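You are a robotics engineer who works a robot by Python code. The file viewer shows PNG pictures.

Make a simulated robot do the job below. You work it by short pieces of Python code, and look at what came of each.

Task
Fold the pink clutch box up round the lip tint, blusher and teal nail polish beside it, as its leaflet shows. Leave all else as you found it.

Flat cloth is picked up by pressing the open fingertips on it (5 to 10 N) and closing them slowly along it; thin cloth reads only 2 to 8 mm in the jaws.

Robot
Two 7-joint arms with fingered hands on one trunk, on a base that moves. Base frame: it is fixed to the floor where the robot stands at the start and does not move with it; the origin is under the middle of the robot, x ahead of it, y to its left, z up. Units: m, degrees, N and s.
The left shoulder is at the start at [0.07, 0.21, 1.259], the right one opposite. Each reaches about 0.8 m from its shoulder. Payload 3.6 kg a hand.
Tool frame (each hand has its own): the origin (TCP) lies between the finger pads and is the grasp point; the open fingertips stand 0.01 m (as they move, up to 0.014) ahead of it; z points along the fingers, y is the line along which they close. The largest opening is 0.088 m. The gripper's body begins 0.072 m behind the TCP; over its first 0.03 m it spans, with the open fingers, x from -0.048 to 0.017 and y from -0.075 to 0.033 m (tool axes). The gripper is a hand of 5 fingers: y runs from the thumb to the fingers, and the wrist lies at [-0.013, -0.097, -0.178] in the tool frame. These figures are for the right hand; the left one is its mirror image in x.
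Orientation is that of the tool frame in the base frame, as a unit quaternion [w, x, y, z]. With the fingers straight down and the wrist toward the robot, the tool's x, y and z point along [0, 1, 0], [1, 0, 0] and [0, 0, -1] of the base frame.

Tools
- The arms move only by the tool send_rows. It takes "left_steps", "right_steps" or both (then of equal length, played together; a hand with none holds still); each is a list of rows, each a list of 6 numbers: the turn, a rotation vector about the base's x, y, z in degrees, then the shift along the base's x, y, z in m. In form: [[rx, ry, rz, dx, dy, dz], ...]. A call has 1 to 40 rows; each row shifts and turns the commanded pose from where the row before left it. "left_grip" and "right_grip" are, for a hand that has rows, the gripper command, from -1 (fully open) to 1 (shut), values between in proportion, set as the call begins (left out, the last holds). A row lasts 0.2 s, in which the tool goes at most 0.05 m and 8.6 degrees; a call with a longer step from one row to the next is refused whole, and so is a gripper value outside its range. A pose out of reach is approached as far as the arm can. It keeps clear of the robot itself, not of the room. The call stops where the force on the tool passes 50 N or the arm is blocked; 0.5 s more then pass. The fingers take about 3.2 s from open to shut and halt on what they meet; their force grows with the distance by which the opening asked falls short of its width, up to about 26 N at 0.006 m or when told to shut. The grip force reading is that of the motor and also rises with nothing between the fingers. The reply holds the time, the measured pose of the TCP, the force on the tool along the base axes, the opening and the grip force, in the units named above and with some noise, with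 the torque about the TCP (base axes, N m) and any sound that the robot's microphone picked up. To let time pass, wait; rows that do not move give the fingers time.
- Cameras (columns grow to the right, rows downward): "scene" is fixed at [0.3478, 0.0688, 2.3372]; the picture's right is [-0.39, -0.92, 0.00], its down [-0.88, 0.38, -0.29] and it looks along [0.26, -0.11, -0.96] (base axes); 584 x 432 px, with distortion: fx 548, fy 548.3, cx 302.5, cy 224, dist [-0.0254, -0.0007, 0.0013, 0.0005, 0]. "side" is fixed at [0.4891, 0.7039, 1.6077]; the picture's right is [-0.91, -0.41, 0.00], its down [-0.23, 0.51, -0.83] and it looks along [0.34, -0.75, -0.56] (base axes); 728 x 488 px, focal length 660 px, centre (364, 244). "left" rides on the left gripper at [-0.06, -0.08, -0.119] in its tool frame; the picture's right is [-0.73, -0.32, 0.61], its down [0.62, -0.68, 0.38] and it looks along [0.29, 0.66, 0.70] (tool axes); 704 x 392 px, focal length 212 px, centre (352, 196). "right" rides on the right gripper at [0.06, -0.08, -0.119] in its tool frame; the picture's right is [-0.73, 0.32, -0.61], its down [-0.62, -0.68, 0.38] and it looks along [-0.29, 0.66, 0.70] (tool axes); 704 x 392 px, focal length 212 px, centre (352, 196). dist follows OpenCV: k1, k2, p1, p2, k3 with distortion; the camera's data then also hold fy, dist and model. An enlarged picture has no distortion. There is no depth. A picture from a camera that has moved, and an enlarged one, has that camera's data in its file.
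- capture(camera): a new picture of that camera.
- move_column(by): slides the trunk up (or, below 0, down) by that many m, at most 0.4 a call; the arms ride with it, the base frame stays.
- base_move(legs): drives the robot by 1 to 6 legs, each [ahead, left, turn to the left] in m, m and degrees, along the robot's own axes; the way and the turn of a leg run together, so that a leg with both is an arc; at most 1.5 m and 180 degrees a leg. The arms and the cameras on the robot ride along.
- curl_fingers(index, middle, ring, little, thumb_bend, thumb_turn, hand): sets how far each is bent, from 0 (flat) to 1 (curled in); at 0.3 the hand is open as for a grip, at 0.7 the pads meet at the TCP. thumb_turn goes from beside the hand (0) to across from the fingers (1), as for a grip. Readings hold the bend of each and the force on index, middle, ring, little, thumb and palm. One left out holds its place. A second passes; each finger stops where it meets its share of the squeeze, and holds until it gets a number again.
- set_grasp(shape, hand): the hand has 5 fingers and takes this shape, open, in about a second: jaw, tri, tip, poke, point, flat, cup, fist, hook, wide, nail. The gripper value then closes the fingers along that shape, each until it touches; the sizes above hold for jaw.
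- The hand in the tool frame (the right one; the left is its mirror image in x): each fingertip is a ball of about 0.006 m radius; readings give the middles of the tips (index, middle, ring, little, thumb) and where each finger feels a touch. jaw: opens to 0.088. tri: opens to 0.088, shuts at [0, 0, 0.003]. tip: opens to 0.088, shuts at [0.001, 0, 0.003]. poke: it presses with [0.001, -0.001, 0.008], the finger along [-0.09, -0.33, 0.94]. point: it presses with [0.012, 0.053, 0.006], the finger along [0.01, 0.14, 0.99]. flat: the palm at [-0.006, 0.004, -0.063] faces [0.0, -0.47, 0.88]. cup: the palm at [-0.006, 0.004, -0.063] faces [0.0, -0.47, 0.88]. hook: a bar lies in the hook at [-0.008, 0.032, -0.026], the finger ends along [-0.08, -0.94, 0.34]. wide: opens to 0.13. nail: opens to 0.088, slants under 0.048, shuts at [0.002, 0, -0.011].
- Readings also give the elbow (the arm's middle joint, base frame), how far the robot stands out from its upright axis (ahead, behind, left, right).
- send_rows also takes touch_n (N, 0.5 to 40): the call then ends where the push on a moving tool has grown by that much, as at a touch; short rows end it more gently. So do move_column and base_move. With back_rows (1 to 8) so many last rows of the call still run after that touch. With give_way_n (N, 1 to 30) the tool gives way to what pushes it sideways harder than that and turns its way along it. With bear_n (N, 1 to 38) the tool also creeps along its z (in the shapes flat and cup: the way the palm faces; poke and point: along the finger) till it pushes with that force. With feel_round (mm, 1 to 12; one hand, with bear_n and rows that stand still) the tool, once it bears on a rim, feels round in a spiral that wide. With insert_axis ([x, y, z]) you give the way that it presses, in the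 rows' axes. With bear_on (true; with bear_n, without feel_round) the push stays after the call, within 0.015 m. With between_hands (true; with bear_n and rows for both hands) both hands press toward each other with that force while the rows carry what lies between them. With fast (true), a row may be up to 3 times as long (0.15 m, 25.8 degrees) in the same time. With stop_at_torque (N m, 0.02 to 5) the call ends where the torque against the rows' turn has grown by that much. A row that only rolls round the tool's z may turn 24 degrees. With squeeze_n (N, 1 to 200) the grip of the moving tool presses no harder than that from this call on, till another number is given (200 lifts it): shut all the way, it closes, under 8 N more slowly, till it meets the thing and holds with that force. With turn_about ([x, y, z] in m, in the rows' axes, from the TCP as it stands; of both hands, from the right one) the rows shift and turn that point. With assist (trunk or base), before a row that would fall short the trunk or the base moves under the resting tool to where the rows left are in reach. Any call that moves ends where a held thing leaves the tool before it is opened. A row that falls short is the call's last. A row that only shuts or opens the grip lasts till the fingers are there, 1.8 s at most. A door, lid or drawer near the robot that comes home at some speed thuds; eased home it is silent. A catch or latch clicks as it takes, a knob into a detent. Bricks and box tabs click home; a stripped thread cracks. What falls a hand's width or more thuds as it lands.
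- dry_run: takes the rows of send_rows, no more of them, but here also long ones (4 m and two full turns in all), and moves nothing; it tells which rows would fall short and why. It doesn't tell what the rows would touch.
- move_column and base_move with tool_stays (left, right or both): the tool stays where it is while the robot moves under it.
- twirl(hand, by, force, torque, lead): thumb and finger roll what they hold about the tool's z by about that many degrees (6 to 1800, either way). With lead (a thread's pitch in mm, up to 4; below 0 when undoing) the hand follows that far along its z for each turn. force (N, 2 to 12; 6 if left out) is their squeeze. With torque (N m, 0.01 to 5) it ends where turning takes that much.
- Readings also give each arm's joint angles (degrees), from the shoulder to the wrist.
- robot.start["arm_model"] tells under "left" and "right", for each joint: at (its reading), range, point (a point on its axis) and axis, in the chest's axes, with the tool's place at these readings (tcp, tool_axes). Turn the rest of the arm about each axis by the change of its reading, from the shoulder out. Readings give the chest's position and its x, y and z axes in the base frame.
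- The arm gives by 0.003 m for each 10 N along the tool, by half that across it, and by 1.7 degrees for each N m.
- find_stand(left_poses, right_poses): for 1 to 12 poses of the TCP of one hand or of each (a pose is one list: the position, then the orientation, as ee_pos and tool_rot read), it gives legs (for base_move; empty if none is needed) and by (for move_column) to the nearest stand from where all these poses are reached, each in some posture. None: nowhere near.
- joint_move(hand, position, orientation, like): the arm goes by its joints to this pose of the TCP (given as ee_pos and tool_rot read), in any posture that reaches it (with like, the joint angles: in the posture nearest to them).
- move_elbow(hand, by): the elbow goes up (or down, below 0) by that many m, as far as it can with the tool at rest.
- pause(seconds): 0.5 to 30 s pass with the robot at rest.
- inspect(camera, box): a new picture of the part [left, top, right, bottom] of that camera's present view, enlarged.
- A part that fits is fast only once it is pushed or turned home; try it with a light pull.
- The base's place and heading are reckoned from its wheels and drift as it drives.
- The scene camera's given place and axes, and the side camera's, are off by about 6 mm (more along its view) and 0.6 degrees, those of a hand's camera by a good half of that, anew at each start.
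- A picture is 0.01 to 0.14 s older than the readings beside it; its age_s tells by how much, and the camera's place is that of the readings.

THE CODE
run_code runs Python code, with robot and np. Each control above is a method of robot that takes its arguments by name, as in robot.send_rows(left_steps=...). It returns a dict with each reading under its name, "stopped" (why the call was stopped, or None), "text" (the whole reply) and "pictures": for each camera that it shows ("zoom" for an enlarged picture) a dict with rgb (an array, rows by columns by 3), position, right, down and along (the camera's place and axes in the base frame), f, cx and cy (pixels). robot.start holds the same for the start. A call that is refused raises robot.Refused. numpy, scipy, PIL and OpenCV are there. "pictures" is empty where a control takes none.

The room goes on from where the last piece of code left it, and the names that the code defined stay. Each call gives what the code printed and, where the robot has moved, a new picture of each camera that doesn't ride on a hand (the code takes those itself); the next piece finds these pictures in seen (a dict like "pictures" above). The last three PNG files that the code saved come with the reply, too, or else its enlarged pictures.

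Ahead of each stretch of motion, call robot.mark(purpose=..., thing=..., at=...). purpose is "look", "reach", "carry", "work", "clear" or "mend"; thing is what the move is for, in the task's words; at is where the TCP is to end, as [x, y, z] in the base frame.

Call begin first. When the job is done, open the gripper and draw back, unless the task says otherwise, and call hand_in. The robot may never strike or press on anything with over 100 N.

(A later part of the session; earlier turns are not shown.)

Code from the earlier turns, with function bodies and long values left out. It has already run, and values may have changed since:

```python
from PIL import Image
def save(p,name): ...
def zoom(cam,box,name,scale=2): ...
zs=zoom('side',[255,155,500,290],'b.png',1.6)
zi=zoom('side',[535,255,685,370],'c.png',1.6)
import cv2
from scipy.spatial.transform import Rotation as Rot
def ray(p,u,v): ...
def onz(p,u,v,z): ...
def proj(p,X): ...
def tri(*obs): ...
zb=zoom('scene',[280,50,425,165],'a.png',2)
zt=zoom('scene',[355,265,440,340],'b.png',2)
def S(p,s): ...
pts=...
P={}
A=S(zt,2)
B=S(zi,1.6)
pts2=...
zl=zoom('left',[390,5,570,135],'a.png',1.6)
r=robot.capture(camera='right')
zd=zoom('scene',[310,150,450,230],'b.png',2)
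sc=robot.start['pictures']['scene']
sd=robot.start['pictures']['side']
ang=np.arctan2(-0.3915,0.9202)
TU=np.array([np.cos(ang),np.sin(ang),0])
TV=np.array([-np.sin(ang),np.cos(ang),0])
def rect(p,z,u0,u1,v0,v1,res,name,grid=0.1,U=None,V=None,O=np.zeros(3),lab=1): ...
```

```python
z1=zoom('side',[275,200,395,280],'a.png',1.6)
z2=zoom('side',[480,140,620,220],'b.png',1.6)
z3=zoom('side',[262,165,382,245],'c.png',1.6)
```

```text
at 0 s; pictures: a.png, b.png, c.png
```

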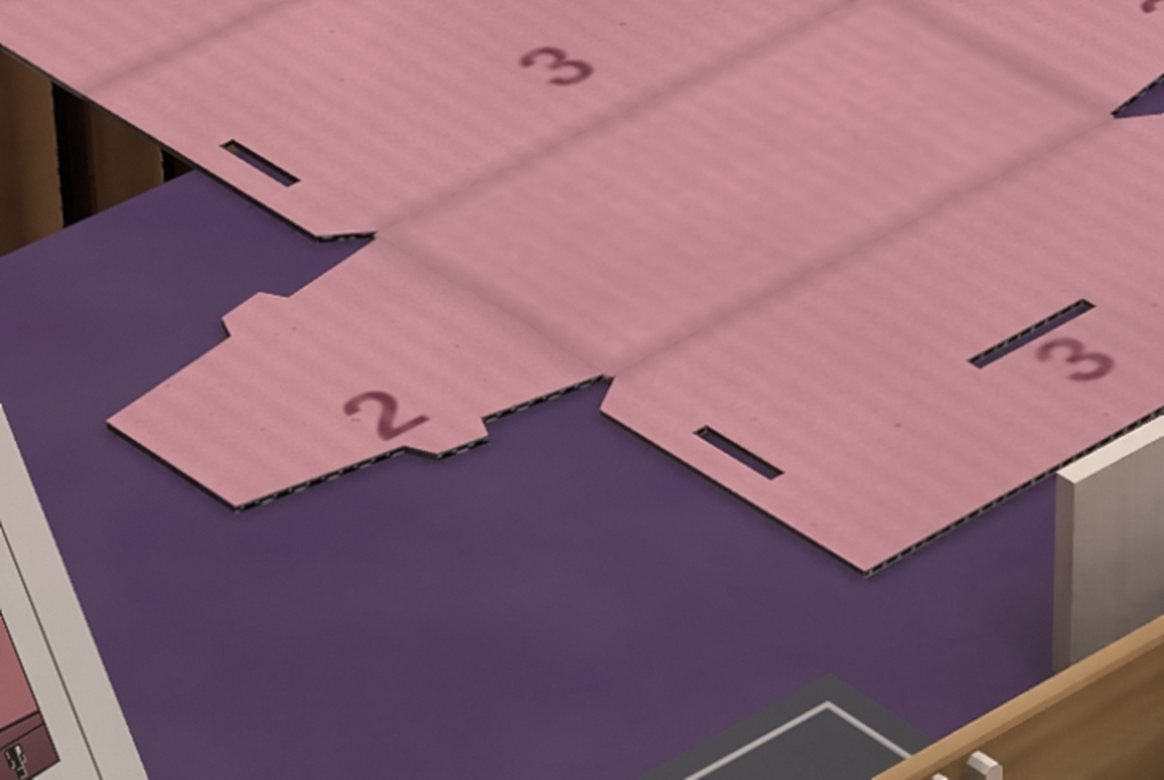

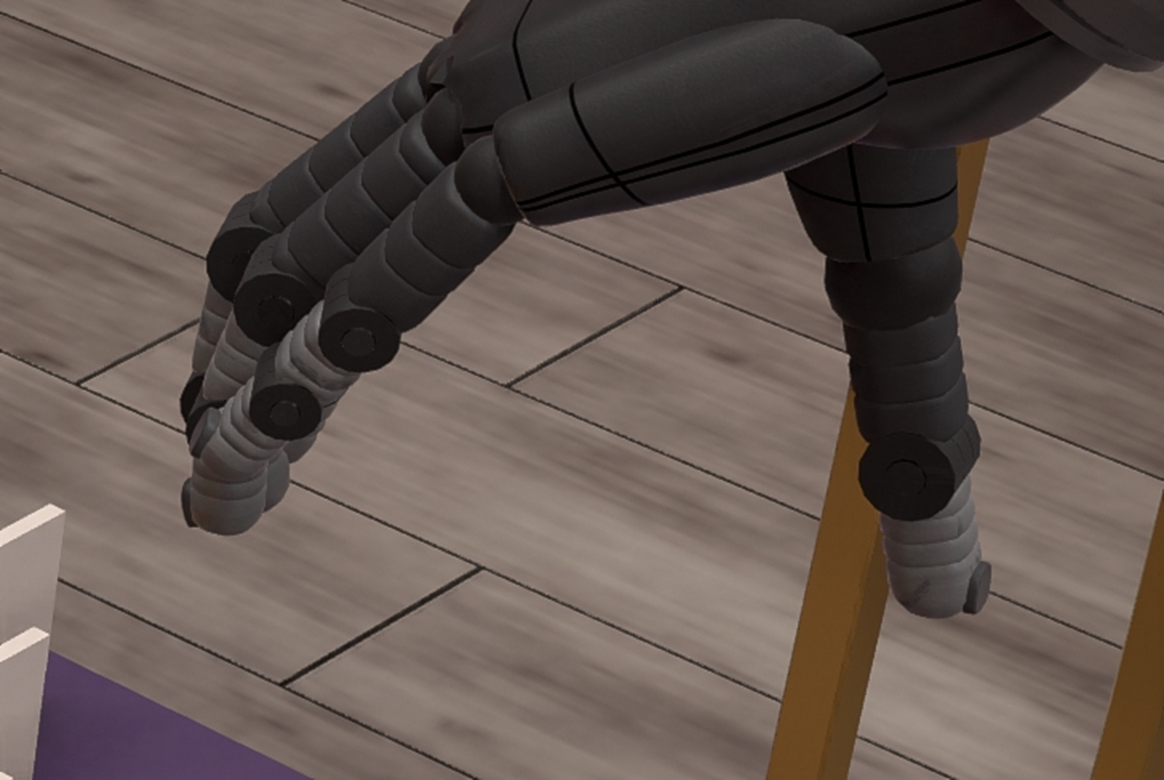

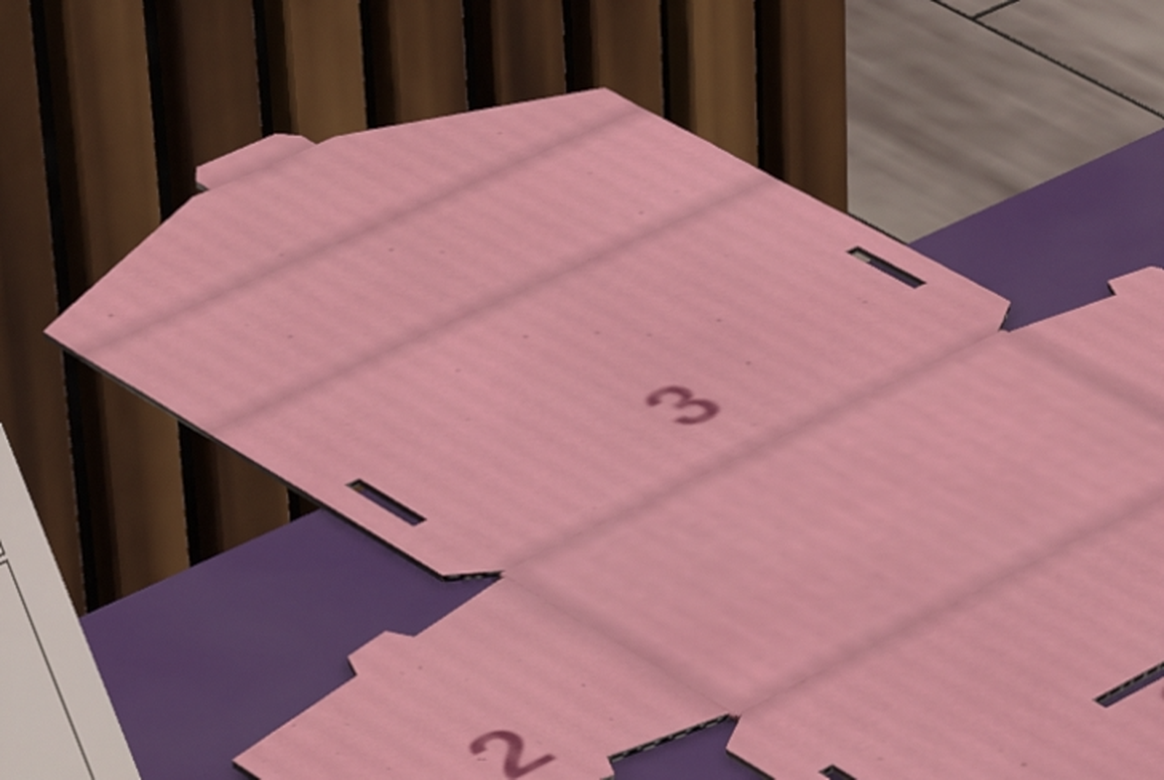

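```python
zl2=zoom('left',[545,200,704,365],'a.png',1.6)
zr=zoom('right',[150,95,325,225],'b.png',1.6)
zr2=zoom('right',[315,40,435,160],'c.png',1.6)
```

```text
at 0 s; pictures: a.png, b.png, c.png
```

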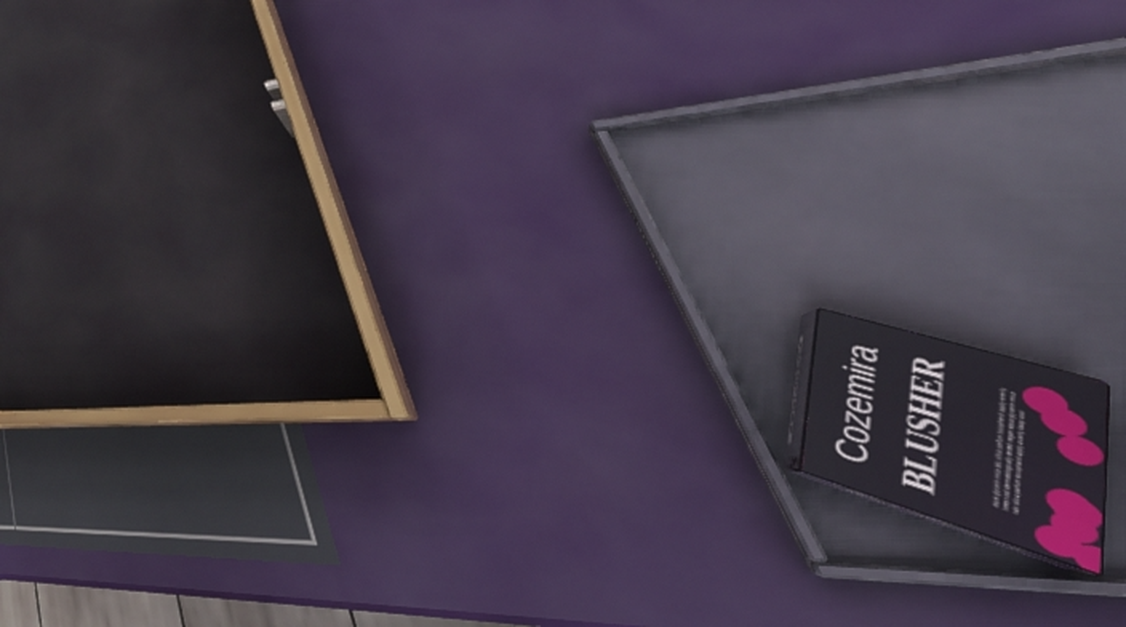

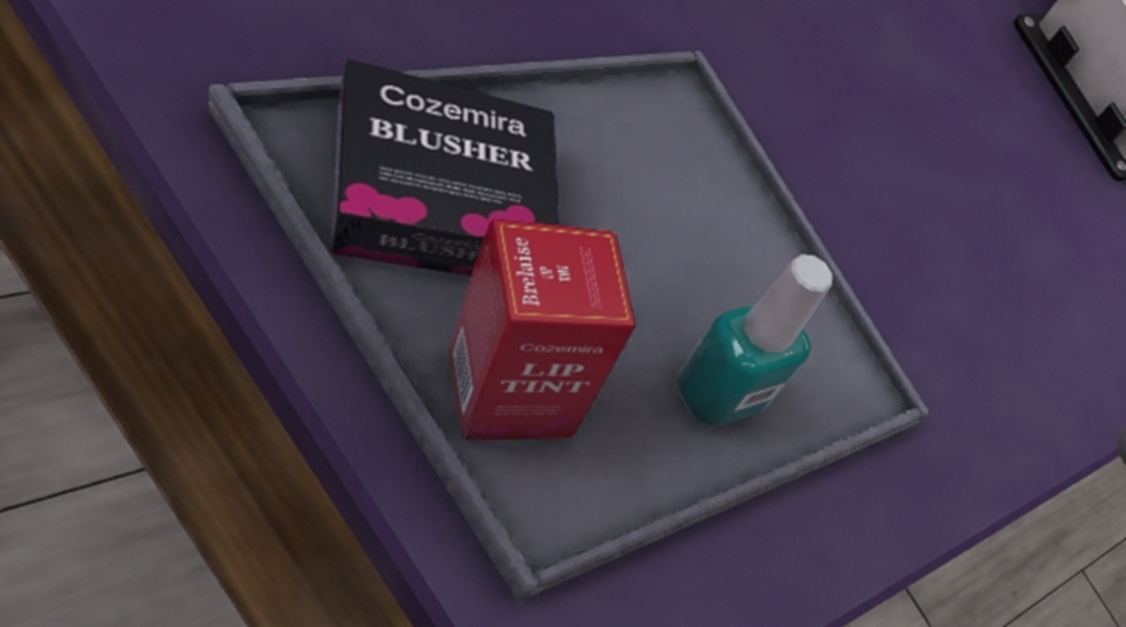

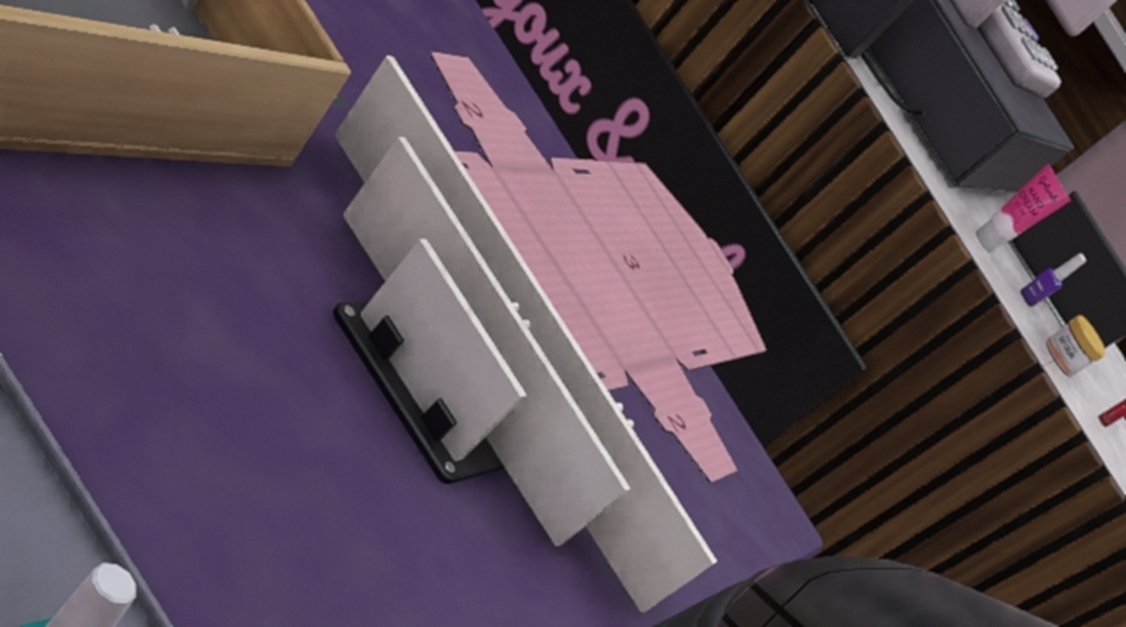

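```python
from scipy.optimize import least_squares
OBS=[] # (name, cam, pic,u,v)
def add(cam,p,s,d,L=None):
    L=OBS if L is None else L
    for k,(u,v) in d.items(): L.append((k,cam,)+S(p,s)(u,v))
add('scene',zb,2,{k:v[0] for k,v in pts.items()}); add('side',zs,1.6,{k:v[1] for k,v in pts.items()})
add('scene',zt,2,{k:v[0] for k,v in pts2.items() if not k.startswith('tray')}); add('side',zi,1.6,{k:v[1] for k,v in pts2.items() if not k.startswith('tray')})
add('scene',zd,2,{'scrL':(436,561),'scrR':(697,561),'d1L':(128,289),'d1R':(1023,290),'d2L':(281,388),'d2R':(880,388),'d3L':(457,487),'d3R':(713,487)})
add('side',zs,1.6,{'scrL':(940,596),'scrR':(1081,511),'d1L':(617,515),'d1R':(1102,257),'d2L':(771,502),'d2R':(1093,327),'d3L':(936,485),'d3R':(1071,409)})
add('left',zl,1.6,{'frontL':(391,555),'frontR':(767,369),'endLf':(228,506),'endLb':(217,465),'endRf':(871,140),'endRb':(831,99),'baseLf':(371,446),'baseLb':(342,370),'baseRf':(673,277),'baseRb':(620,203),'flapL':(283,251),'flapR':(548,67),'slotL':(503,442),'slotR':(577,406),'scrR':(992,547),'d1L':(383,571),'d2L':(517,571),'d3L':(701,561),'d3R':(984,444)})
add('left',zl2,1.6,{'bl1':(819,309),'bl2':(1111,383),'bl3':(1103,575),'bl4':(800,469)})
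add('right',zr,1.6,{'bl1':(555,111),'bl3':(338,212),'bl4':(347,60),'lt1':(615,230),'lt2':(635,325),'lt3':(510,322),'lt4':(493,220),'cap':(811,273)})
add('right',zr2,1.6,{'endLf':(432,52),'endLb':(467,57),'endRf':(711,481),'endRb':(737,469),'flapR':(765,350),'flapL':(645,164),'scrL':(349,311),'scrR':(450,467),'d1L':(390,57),'d1R':(714,561),'d2L':(402,139),'d2R':(626,488),'d3L':(423,240),'d3R':(523,395)})
CAMS=['scene','side','left','right']
def corr(p,c):
    # c: 3 shift (cam frame), 3 rot (cam frame)
    R=np.array([p['right'],p['down'],p['along']]).T
    U_,_,Vt=np.linalg.svd(R);R=U_@Vt
    R2=R@Rot.from_rotvec(c[3:]).as_matrix()
    q=dict(p);q['position']=np.array(p['position'])+R@c[:3];q['right'],q['down'],q['along']=R2.T
    return q
def BA(OBS,flat,known={},zflat=None,verbose=True):
    names=sorted({o[0] for o in OBS}); X0=[]
    for n in names:
        X0.append(known[n][0] if n in known else tri(*[o[2:] for o in OBS if o[0]==n])[0])
    idx={n:i for i,n in enumerate(names)}
    sig=np.array([[.004,.004,.007]+[np.radians(.4)]*3]*2+[[.0022,.0022,.0035]+[np.radians(.25)]*3]*2)
    def f(x):
        C=x[:24].reshape(4,6);zf=x[24];X=x[25:].reshape(-1,3);res=[]
        for n,cam,p,u,v in OBS:
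            res+=list((proj(corr(p,C[CAMS.index(cam)]),X[idx[n]])-[u,v])/0.8)
        res+=list((C/sig).ravel())
        for n in flat: res.append((X[idx[n],2]-zf)/0.0003)
        for n,(Y,s) in known.items(): res+=list((X[idx[n]]-Y)/s)
        if zflat is not None: res.append((zf-zflat)/0.0005)
        return np.array(res)
    s=least_squares(f,np.r_[np.zeros(24),0.868,np.ravel(X0)],loss='soft_l1',f_scale=2,x_scale=0.001)
    C=s.x[:24].reshape(4,6);X=s.x[25:].reshape(-1,3)
    if verbose:
        print('rms',np.sqrt(np.mean(s.fun[:2*len(OBS)]**2))*0.8,'zf',s.x[24]);print(np.c_[C[:,:3]*1000,np.degrees(C[:,3:])])
    return dict(zip(CAMS,C)),{n:X[idx[n]] for n in names},s.x[24]
flat=['frontL','frontR','endLf','endLb','endRf','endRb','baseLf','baseLb','baseRf','baseRb']
CC,PX,ZF=BA(OBS,flat)
def T(X): X=np.asarray(X); return np.stack([X@TU,X@TV,X[...,2]],-1)
def W(t): t=np.asarray(t,float); return t[...,0:1]*TU+t[...,1:2]*TV+t[...,2:3]*np.array([0,0,1.])
for n,X in PX.items(): print(n,X,T(X))
```

```text
rms 0.37179361679716383 zf 0.8627121164705812
[[-0.4057 -2.4418 10.9262  0.1589  0.0679  0.0604]
 [-0.3561 -0.0102 -4.7515 -0.1538  0.22   -0.1232]
 [-0.7429 -0.5391 -1.287   0.3405 -0.1541 -0.1513]
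 [-0.6229  1.1564 -0.5909  0.287   0.0093 -0.0004]]
baseLb [ 1.059  -0.3123  0.8627] [1.0968 0.1273 0.8627]
baseLf [ 0.9889 -0.2843  0.8627] [1.0212 0.1255 0.8627]
baseRb [ 1.002  -0.4518  0.8627] [ 1.0989 -0.0235  0.8627]
baseRf [ 0.932  -0.4241  0.8627] [ 1.0237 -0.0254  0.8627]
bl1 [ 0.4817 -0.2079  0.8863] [ 0.5247 -0.0027  0.8863]
bl2 [ 0.4419 -0.2408  0.8862] [ 0.5009 -0.0486  0.8862]
bl3 [ 0.4091 -0.2007  0.8868] [ 0.455  -0.0245  0.8868]
bl4 [ 0.4493 -0.1681  0.8857] [0.4792 0.0212 0.8857]
cap [ 0.4507 -0.2996  0.9415] [ 0.532  -0.0993  0.9415]
d1L [ 0.8597 -0.2199  0.9148] [0.8772 0.1342 0.9148]
d1R [ 0.7424 -0.4937  0.9147] [ 0.8765 -0.1636  0.9147]
d2L [ 0.8079 -0.2525  0.9147] [0.8423 0.084  0.9147]
d2R [ 0.7298 -0.434   0.9148] [ 0.8415 -0.1136  0.9148]
d3L [ 0.7533 -0.2913  0.9149] [0.8072 0.0269 0.9149]
d3R [ 0.7204 -0.3681  0.9147] [ 0.807  -0.0567  0.9147]
endLb [ 1.0756 -0.2257  0.8627] [1.0781 0.2135 0.8627]
endLf [ 1.0369 -0.2105  0.8627] [1.0366 0.2122 0.8627]
endRb [ 0.9539 -0.5257  0.8628] [ 1.0836 -0.1103  0.8628]
endRf [ 0.9151 -0.5098  0.8627] [ 1.0416 -0.1108  0.8627]
flapL [ 1.2025 -0.3607  0.8622] [1.2477 0.1389 0.8622]
flapR [ 1.1387 -0.5175  0.8621] [ 1.2504 -0.0304  0.8621]
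frontL [ 0.9113 -0.243   0.8628] [0.9336 0.1332 0.8628]
frontR [ 0.848  -0.3997  0.8628] [ 0.9368 -0.0358  0.8628]
lt1 [ 0.4263 -0.2573  0.9324] [ 0.493  -0.0699  0.9324]
lt2 [ 0.4071 -0.2775  0.9324] [ 0.4832 -0.0959  0.9324]
lt3 [ 0.387  -0.2587  0.9321] [ 0.4574 -0.0865  0.9321]
lt4 [ 0.4063 -0.2385  0.9319] [ 0.4672 -0.0604  0.9319]
lt4b [ 0.4055 -0.2386  0.8675] [ 0.4666 -0.0608  0.8675]
scrL [ 0.7457 -0.2853  0.8669] [0.7979 0.0294 0.8669]
scrR [ 0.7109 -0.3664  0.8672] [ 0.7976 -0.0588  0.8672]
slotL [ 0.9213 -0.3194  0.8629] [0.9728 0.0667 0.8629]
slotR [ 0.9078 -0.3511  0.8627] [0.9728 0.0323 0.8627]
at 0 s; pictures: none, as the robot has not moved
```

```python
def cz(cam,box,name=None,scale=1):
    r=robot.inspect(camera=cam,box=[int(round(b)) for b in box]); z=r['pictures']['zoom']
    if name:
        im=Image.fromarray(np.asarray(z['rgb']).astype(np.uint8))
        if scale!=1: im=im.resize((int(im.width*scale),int(im.height*scale)),Image.LANCZOS)
        im.save(name)
    q=corr(z,CC[cam]); q['raw']=z; q['cam']=cam
    return q
O=np.mean([PX[k] for k in ['baseLf','baseLb','baseRf','baseRb']],0)
BV=(PX['endLf']+PX['endLb']-PX['endRf']-PX['endRb']);BV[2]=0;BV/=np.linalg.norm(BV);BU=np.array([BV[1],-BV[0],0])
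print(O,T(O),BU,np.degrees(np.arctan2(BU[1],BU[0])))
za=cz('scene',[296,92,394,165]); zb2=cz('scene',[305,50,403,123])
rect(za,ZF,-0.135,0.06,-0.1,0.17,0.00025,'a.png',0.01,BU,BV,O,2)
rect(zb2,ZF,0.03,0.235,-0.1,0.1,0.0002,'b.png',0.01,BU,BV,O,2);
zoom('scene',[205,112,270,156],'c.png',2);
```

```text
[ 0.9955 -0.3681  0.8627] [1.0601 0.051  0.8627] [ 0.9264 -0.3765  0.    ] -22.11750204323911
at 0 s; pictures: a.png, b.png, c.png
```

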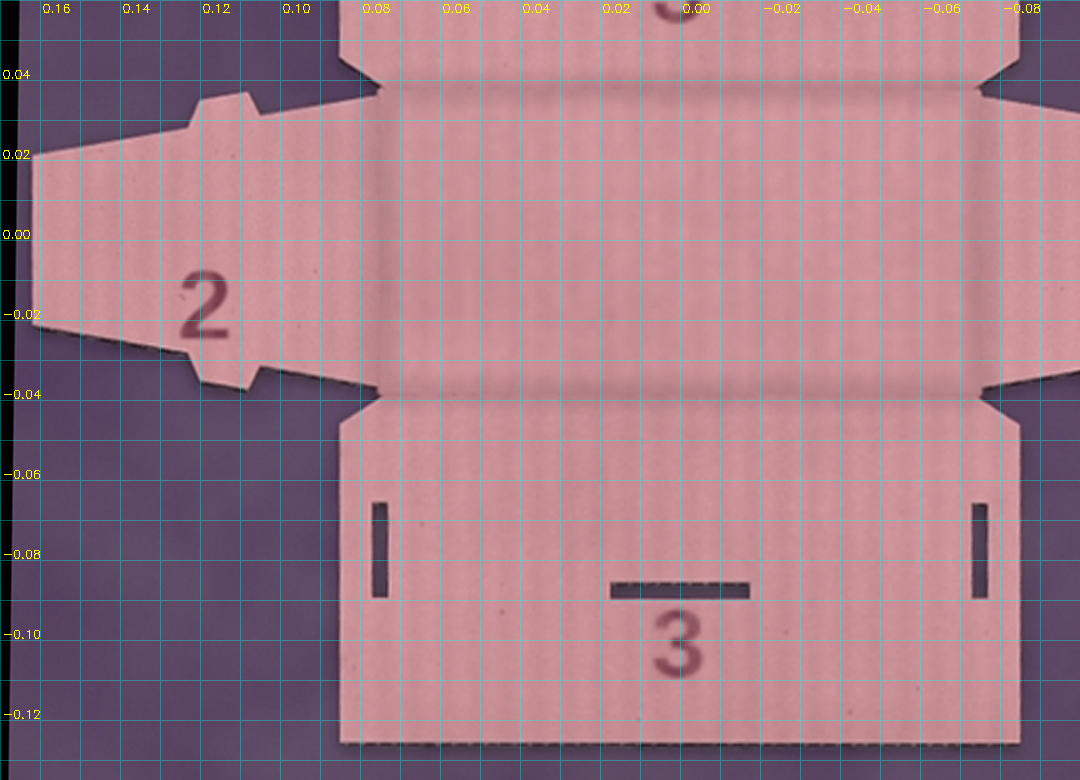

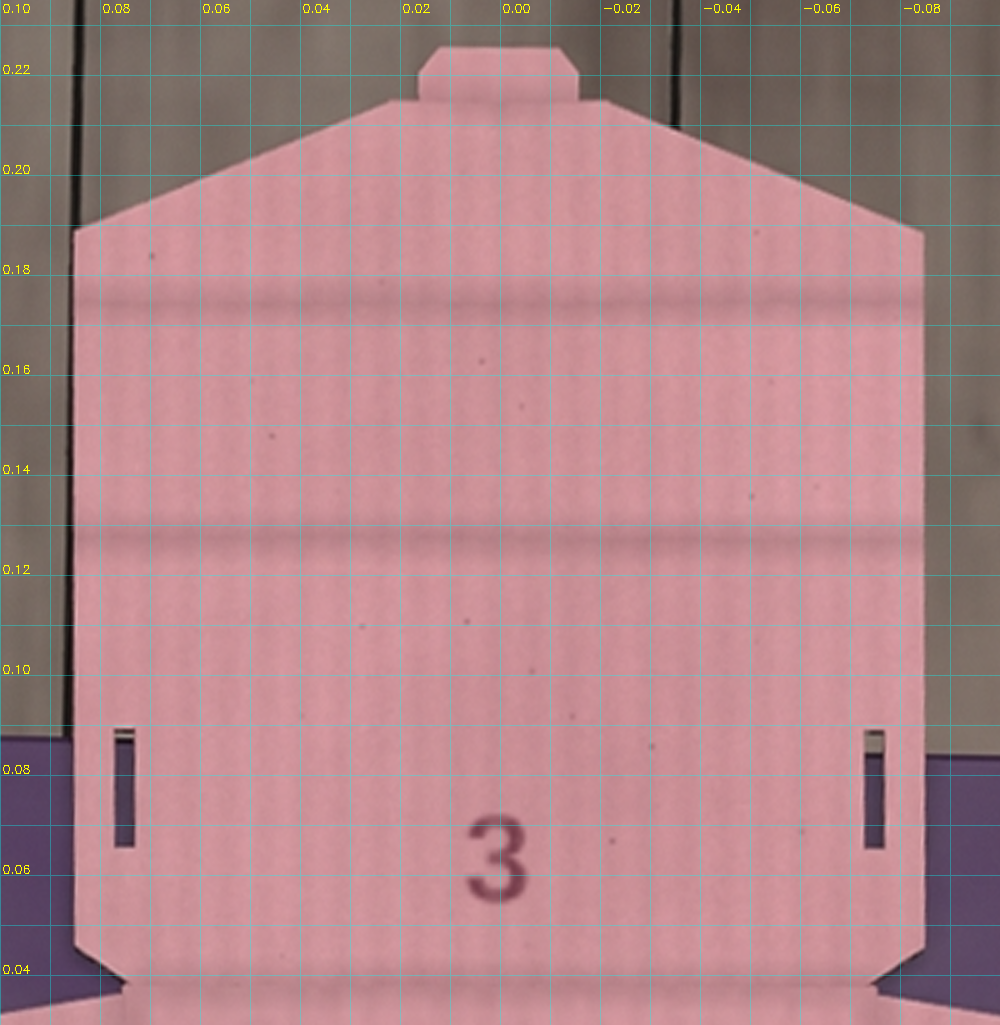

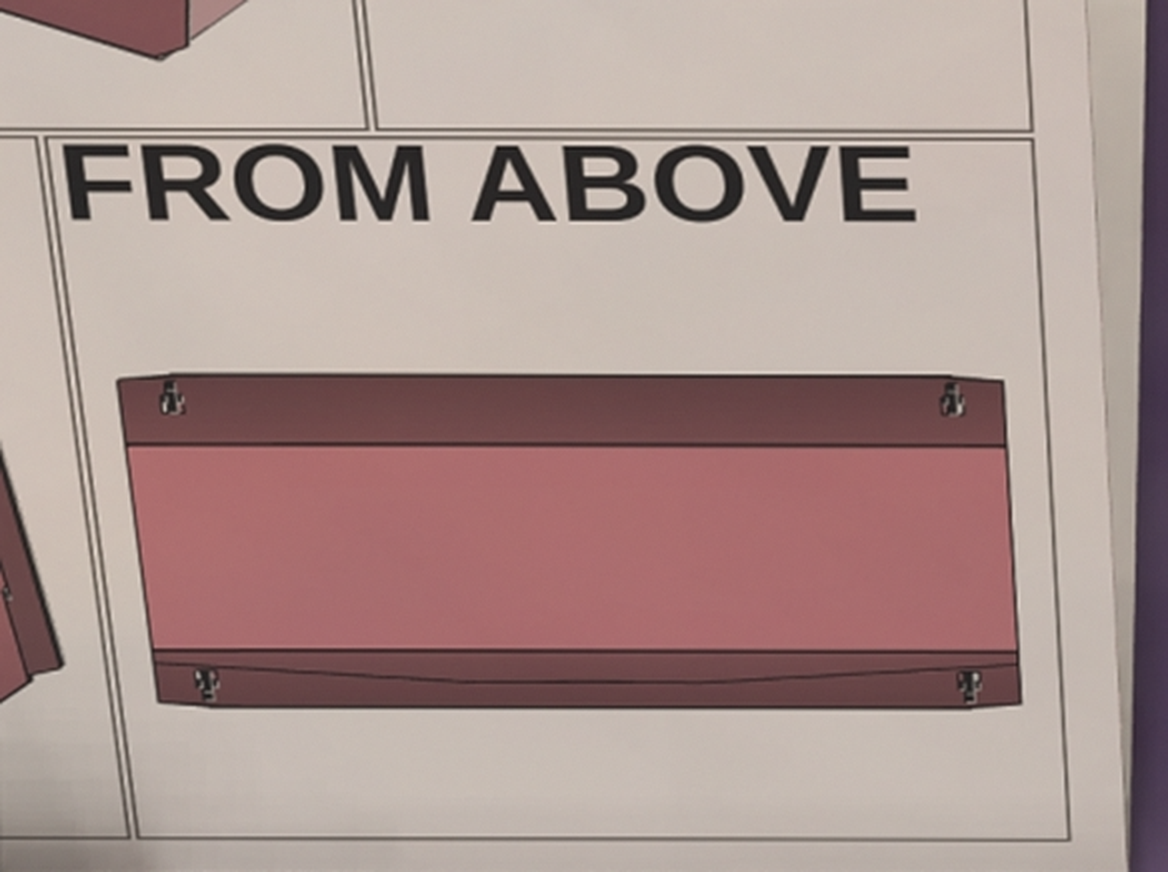

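```python
pr=robot.capture(camera='right')['pictures']['right']; prc=corr(pr,CC['right'])
rect(prc,0.0,-0.8,2.0,-2.2,0.8,0.003,'a.png',0.2)
zoom('right',[0,150,430,392],'b.png',1.6)
zoom('side',[480,0,728,290],'c.png',1.5);
```

```text
at 0 s; pictures: a.png, b.png, c.png
```

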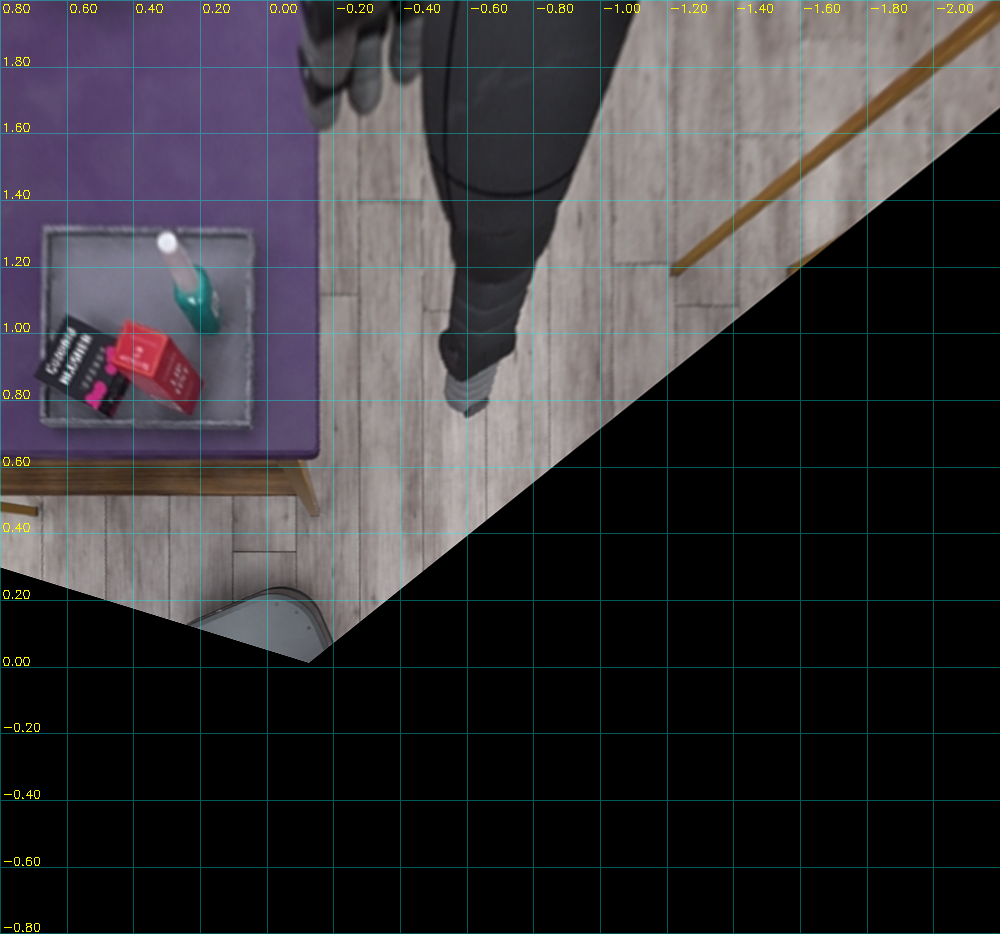

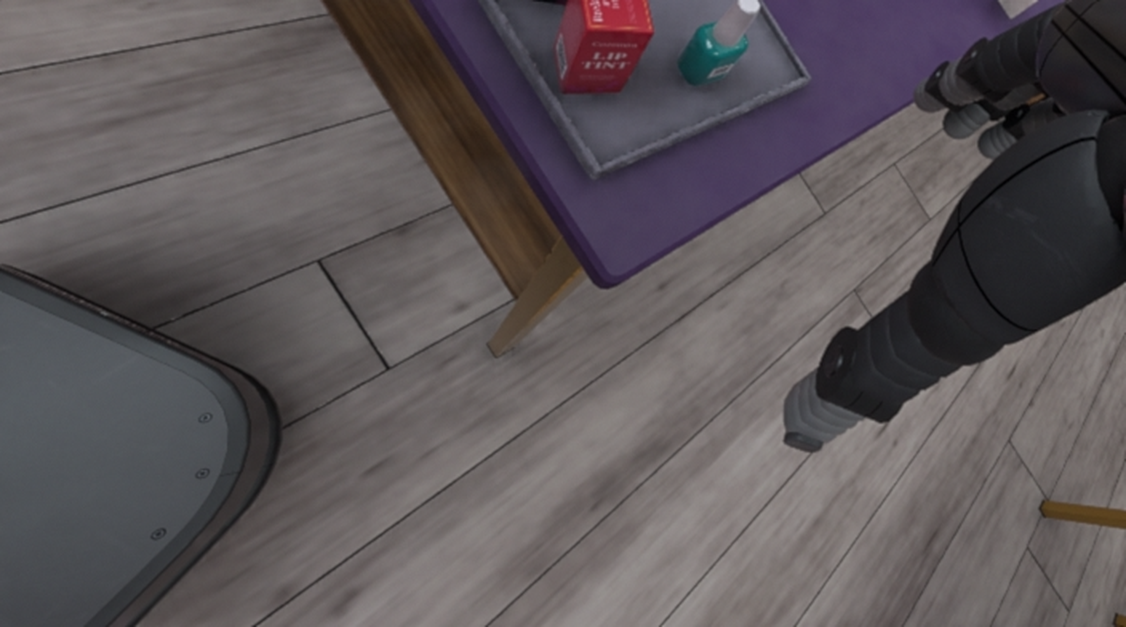

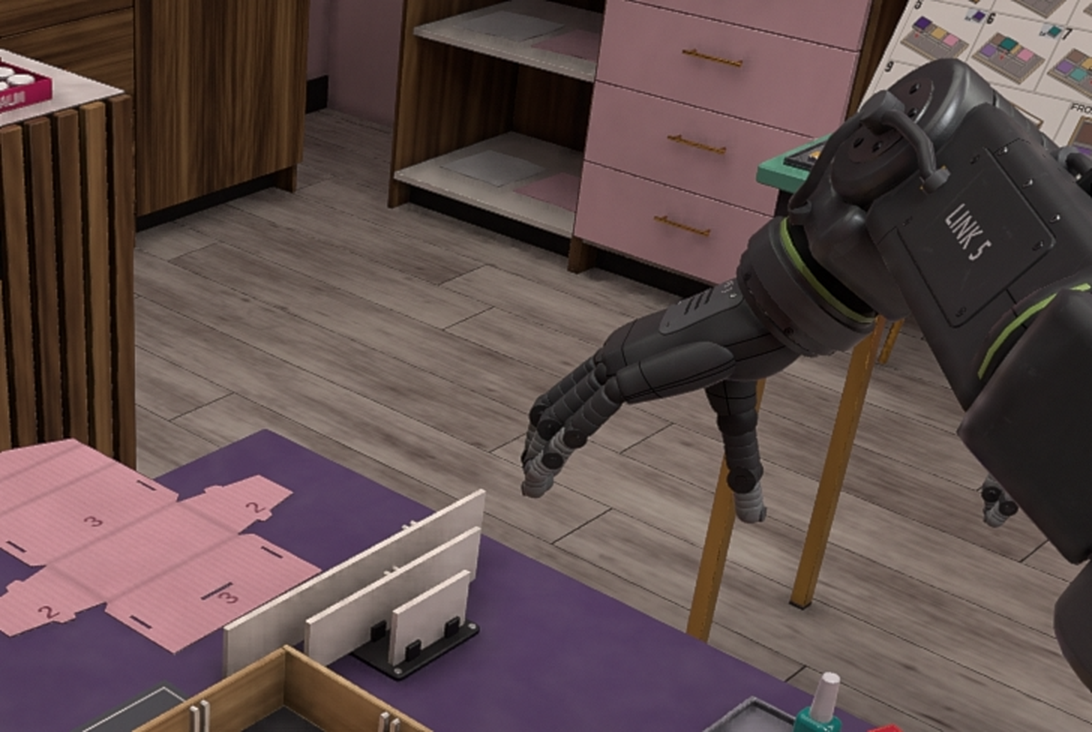

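```python
AM=robot.start['arm_model']
def fk(hand,q,allp=False):
    m=AM[hand];R=np.eye(3);t=np.zeros(3);ps=[]
    for i in range(7):
        p=np.array(m['point'][i]);a=np.array(m['axis'][i]);a=a/np.linalg.norm(a)
        ps.append(R@p+t)
        Ri=Rot.from_rotvec(a*np.radians(q[i]-m['at'][i])).as_matrix()
        t=t+R@(p-Ri@p);R=R@Ri
    pos=R@np.array(m['tcp'])+t; Rt=R@Rot.from_matrix(np.array(m['tool_axes']).T).as_matrix()
    return (pos,Rt,ps) if allp else (pos,Rt)
def ik(hand,pos,R,n=6,q0=None):
    rg=np.array(AM[hand]['range']);best=None;rng=np.random.default_rng(0)
    sg=1 if hand=='right' else -1
    for k in range(n):
        x0=np.array([30,30,0,80,0,0,0.]) if k==0 else rng.uniform(rg[:,0]*.7,rg[:,1]*.7).clip(rg[:,0]+1,rg[:,1]-1)
        if k==0 and q0 is not None: x0=np.clip(q0,rg[:,0]+.1,rg[:,1]-.1)
        def f(q):
            p,Rt=fk(hand,q);return np.r_[(p-pos)*1000,np.degrees(Rot.from_matrix(Rt@R.T).as_rotvec())*3,0.6*((q-rg.mean(1))/(rg[:,1]-rg[:,0])*2)**3]
        s=least_squares(f,x0,bounds=(rg[:,0],rg[:,1]),max_nfev=60)
        if best is None or s.cost<best.cost: best=s
        if best.cost<0.15: break
    return best.x,np.linalg.norm(best.fun[:6])
def Rx(a):return Rot.from_euler('x',a,degrees=True).as_matrix()
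def Ry(a):return Rot.from_euler('y',a,degrees=True).as_matrix()
def Rz(a):return Rot.from_euler('z',a,degrees=True).as_matrix()
R0=np.array([[0,1,0],[1,0,0],[0,0,-1.]])
def ori(yaw=0,pitch=0,roll=0):
    # pitch>0: fingers point forward (wrist lower); roll>0: wrist leans to the right
    return Rz(yaw)@Rx(roll)@Ry(-pitch)@R0
ZT=0.8612
tests=[('left','farscoop',[0.135,0.0,0.008],(0,-10,0)),('left','farscoop-20',[0.135,0.01,0.008],(-20,-10,0)),('left','farpinch',[0.155,0,0.004],(-90,0,0)),('right','farpinch',[0.155,0,0.004],(90,0,0)),
('left','nearscoop',[-0.135,0,0.008],(0,10,0)),('left','nearpinch',[-0.155,0,0.004],(-90,0,0)),('left','frontscoop',[0,0.1,0.008],(-90,10,0)),
('left','place',[0.02,0,0.012],(-90,0,0)),('left','placeHi',[-0.05,0,0.16],(-90,0,0)),('left','blusher',[-0.055,0.57,0.016],(-27,0,0)),('left','tint',[-0.12,0.585,0.06],(-20,0,0)),('left','tintHi',[-0.12,0.585,0.16],(-20,0,0)),
('right','hold',[0,-0.08,0.01],(90,20,0)),('right','hold60',[-0.03,-0.07,0.01],(60,20,0))]
for st in [(-0.47,0.05,1.26-ZT),(-0.47,0.05,1.33-ZT)]:
    print(st)
    for h,n,p,o in tests:
        q,e=ik(h,np.array(p)-st,ori(*o),4);print(' ',h,n,np.round(q),round(e,1),np.round(fk(h,q,True)[2][3]+st,2))
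```

```text
(-0.47, 0.05, 0.39880000000000004)
  left farscoop [ 69.  -3. -94.  48.  51. -60.  63.] 0.0 [-0.12  0.22  0.29]
  left farscoop-20 [ 66.   2. -86.  51.  53. -55.  37.] 0.0 [-0.12  0.24  0.27]
  left farpinch [  70.  -10. -110.   11.  -37.   54.   93.] 21.2 [-0.13  0.18  0.29]
  right farpinch [ 66.  -1. -54.  11.  89. -68. -92.] 8.4 [-0.12 -0.13  0.29]
  left nearscoop [-20. -10. -46. 115. -50. -68.  38.] 0.0 [-0.49  0.19  0.11]
  left nearpinch [ 46.  29. -86. 113.  53. -52.  -8.] 0.0 [-0.2   0.38  0.21]
  left frontscoop [ 48.  36. -72.  86.  98. -50. -61.] 0.0 [-0.2   0.42  0.23]
  left place [ 61.  17. -85.  75.  89. -49. -42.] 0.0 [-0.14  0.33  0.26]
  left placeHi [ 76.  27. -85. 106.  86. -56. -14.] 0.0 [-0.12  0.38  0.33]
  left blusher [ -1.  83. -30.  80. -54.  33. 117.] 0.0 [-0.38  0.56  0.35]
  left tint [  69.  102. -104.   95.  131.  -27.  -59.] 0.0 [-0.44  0.57  0.4 ]
  left tintHi [  3. 122. -53. 102.   8.  26.  85.] 0.0 [-0.39  0.53  0.54]
  right hold [ 46.  46. -71.  81. 125. -52. -88.] 0.0 [-0.23 -0.36  0.25]
  right hold60 [ 18.  51. -48. 107.  79. -29. -37.] 0.0 [-0.32 -0.38  0.21]
(-0.47, 0.05, 0.4688000000000001)
  left farscoop [ 58. -14. -80.  21.  40. -48.  50.] 0.0 [-0.15  0.16  0.32]
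  left farscoop-20 [ 58.  -7. -80.  30.  49. -45.  26.] 0.0 [-0.14  0.19  0.31]
  left farpinch [  63.  -10. -106.   11.  -41.   45.   88.] 41.3 [-0.14  0.18  0.33]
  right farpinch [ 60.  -1. -66.  11. 101. -57. -97.] 28.0 [-0.13 -0.13  0.33]
  left nearscoop [-16.  -4. -47. 103. -49. -62.  52.] 0.0 [-0.47  0.22  0.17]
  left nearpinch [ 38.  26. -85. 102.  51. -46. -17.] 0.0 [-0.22  0.37  0.24]
  left frontscoop [ 42.  30. -69.  73.  99. -49. -73.] 0.0 [-0.21  0.39  0.27]
  left place [ 51.  12. -78.  62.  85. -49. -54.] 0.0 [-0.16  0.3   0.28]
  left placeHi [ 70.  26. -90. 102.  81. -50. -18.] 0.0 [-0.13  0.37  0.37]
  left blusher [ -2.  65. -18.  68. 109. -41. -65.] 0.0 [-0.38  0.54  0.33]
  left tint [ -3.  93. -50.  86.  -6.  18.  82.] 0.0 [-0.38  0.57  0.46]
  left tintHi [  70.  105. -100.   98.  125.  -31.  -52.] 0.0 [-0.45  0.57  0.48]
  right hold [ 54.  40. -93.  66. -32.  47.  71.] 0.0 [-0.2  -0.33  0.32]
  right hold60 [ 11.  42. -43.  94.  86. -30. -57.] 0.0 [-0.33 -0.35  0.24]
at 0 s; pictures: none, as the robot has not moved
```

```python
RW=np.array([BV,-BU,[0,0,1]]).T; OW=np.array([O[0],O[1],ZT])   # work frame: X along box, Y toward front wall
def w2b(p): return np.asarray(p,float)@RW.T+OW
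def b2w(p): return (np.asarray(p,float)-OW)@RW
goal=T(w2b([-0.475,0.05,0])); gh=np.degrees(np.arctan2(BV[1],BV[0])-ang); print(goal,gh)
print('leaflet top',T(tri((corr(sc,CC['scene']),263,61),(corr(sd,CC['side']),234,133))[0]))
def leg(a,b):
    th=np.radians(b[2]-a[2]); d=Rz(-a[2])[:2,:2]@(np.array(b[:2])-a[:2])
    V=np.eye(2) if abs(th)<1e-6 else np.array([[np.sin(th),-(1-np.cos(th))],[1-np.cos(th),np.sin(th)]])/th
    return list(np.linalg.solve(V,d))+[b[2]-a[2]]
def along(a,l,s):
    th=np.radians(l[2])*s+1e-9;V=np.array([[np.sin(th),-(1-np.cos(th))],[1-np.cos(th),np.sin(th)]])/th
    return np.r_[np.array(a[:2])+Rz(a[2])[:2,:2]@V@(np.array(l[:2])*s),a[2]+l[2]*s]
wp=[(0.0015,0.0005,23.15),(0.12,-0.40,50),(0.42,-0.56,78),(goal[0],goal[1],gh)]
legs=[leg(wp[i],wp[i+1]) for i in range(3)];print(np.round(legs,3))
per=np.array([[x,y] for x in np.linspace(-0.27,0.22,12) for y in (-0.25,0.25)]+[[x,y] for y in np.linspace(-.25,.25,12) for x in (-0.27,0.22)])
for i in range(3):
    for s in np.linspace(0,1,6)[1:]:
        p=along(wp[i],legs[i],s);Q=per@Rz(p[2])[:2,:2].T+p[:2]
        d=np.hypot(np.maximum(0,np.maximum(0.42-Q[:,0],Q[:,0]-1.146)),np.maximum(0,-0.185-Q[:,1])).min()
        print(p.round(2),round(d,3),'minv',Q[:,1].min().round(2),'elbow',(Rz(p[2])[:2,:2]@[-0.03,-0.54]+p[:2]).round(2))
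```

```text
[ 1.0179 -0.4248  0.8612] 90.92987292210721
leaflet top [1.0911 0.2964 1.1249]
[[-0.145 -0.396 26.85 ]
 [-0.012 -0.343 28.   ]
 [ 0.193 -0.583 12.93 ]]
[ 0.01 -0.08 28.52] 0.098 minv -0.43 elbow [ 0.24 -0.57]
[ 0.03 -0.17 33.89] 0.097 minv -0.52 elbow [ 0.3  -0.63]
[ 0.05 -0.25 39.26] 0.107 minv -0.61 elbow [ 0.37 -0.68]
[ 0.08 -0.33 44.63] 0.121 minv -0.69 elbow [ 0.44 -0.73]
[ 0.12 -0.4  50.  ] 0.139 minv -0.77 elbow [ 0.51 -0.77]
[ 0.17 -0.44 55.6 ] 0.133 minv -0.81 elbow [ 0.6  -0.77]
[ 0.23 -0.48 61.2 ] 0.131 minv -0.84 elbow [ 0.69 -0.77]
[ 0.29 -0.51 66.8 ] 0.134 minv -0.86 elbow [ 0.78 -0.75]
[ 0.35 -0.54 72.4 ] 0.14 minv -0.87 elbow [ 0.86 -0.73]
[ 0.42 -0.56 78.  ] 0.147 minv -0.88 elbow [ 0.94 -0.7 ]
[ 0.54 -0.54 80.59] 0.116 minv -0.85 elbow [ 1.07 -0.66]
[ 0.66 -0.52 83.17] 0.089 minv -0.82 elbow [ 1.2  -0.62]
[ 0.78 -0.5  85.76] 0.072 minv -0.78 elbow [ 1.32 -0.56]
[ 0.9  -0.46 88.34] 0.05 minv -0.74 elbow [ 1.44 -0.51]
[ 1.02 -0.42 90.93] 0.018 minv -0.7 elbow [ 1.56 -0.45]
at 0 s; pictures: none, as the robot has not moved
```

```python
goal=T(w2b([-0.483,0.05,0]))
wp=[(0.0015,0.0005,23.15),(0.13,-0.39,50),(0.43,-0.55,78),(goal[0],goal[1],gh)]
legs=[[float(x) for x in leg(wp[i],wp[i+1])] for i in range(3)]
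robot.mark(purpose='reach',thing='pink clutch box',at=[float(x) for x in w2b([0.083,0.006,0.334])])
st=robot.base_move(legs=legs);print(st['text'])
pl=robot.capture(camera='left')['pictures']['left'];save(pl,'a.png')
pr=robot.capture(camera='right')['pictures']['right'];save(pr,'b.png')
```

```text
time: 8.9
left_ee_pos: [1.0238, -0.2983, 1.1952]
left_tool_rot: [-0.001, 0.194, 0.981, -0.001]
left_wrist_force: [0.0, 0.6, -0.8]
left_ft_torque: [0.03, 0.03, 0.02]
left_width: 0.0874
left_grasp_force: 0.1
left_shape: jaw
left_bend: [0.3, 0.3, 0.3, 0.3, 0.3, 0.97]
left_finger forces: [0.0, 0.0, 0.1, 0.1, 0.0, 0.0]
left_fingertips: [[-0.0056, 0.0488, 0.0023], [0.0092, 0.0497, 0.0029], [0.0227, 0.0501, -0.0005], [0.0361, 0.0476, -0.0157], [-0.0001, -0.0499, 0.0018]]
left_joint angles: [109.8, 11.0, -94.7, 85.3, 73.7, -80.9, 76.3]
left_elbow: [0.6802, -0.3835, 1.3596]
right_ee_pos: [1.2395, -0.6415, 1.0472]
right_tool_rot: [-0.001, 0.192, 0.981, -0.002]
right_wrist_force: [-0.3, 0.4, 0.0]
right_ft_torque: [-0.02, 0.02, -0.02]
right_width: 0.0878
right_grasp_force: 0.0
right_shape: jaw
right_bend: [0.3, 0.3, 0.3, 0.3, 0.3, 0.97]
right_finger forces: [0.1, 0.0, 0.0, 0.1, 0.1, 0.0]
right_fingertips: [[0.005, 0.0497, 0.0017], [-0.009, 0.0501, 0.0029], [-0.0224, 0.0502, 0.0003], [-0.0354, 0.0483, -0.0159], [0.0004, -0.0493, 0.0006]]
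right_joint angles: [-38.6, 51.0, 49.3, 144.0, 60.7, -80.9, 20.6]
right_elbow: [1.1882, -1.0021, 1.1095]
trunk travel left (down, up): [-0.794, 0.146]
robot x, y, heading: [0.7709, -0.8041, 67.8]
stands out: [0.631, 0.267, 0.3, 0.537]
chest position: [0.7708, -0.8042, 1.2581]
chest axes: [[0.3776, 0.9259, -0.0019], [-0.9259, 0.3776, 0.001], [0.0016, 0.0013, 1.0]]
at 9 s; pictures: scene, side, a.png, b.png
```

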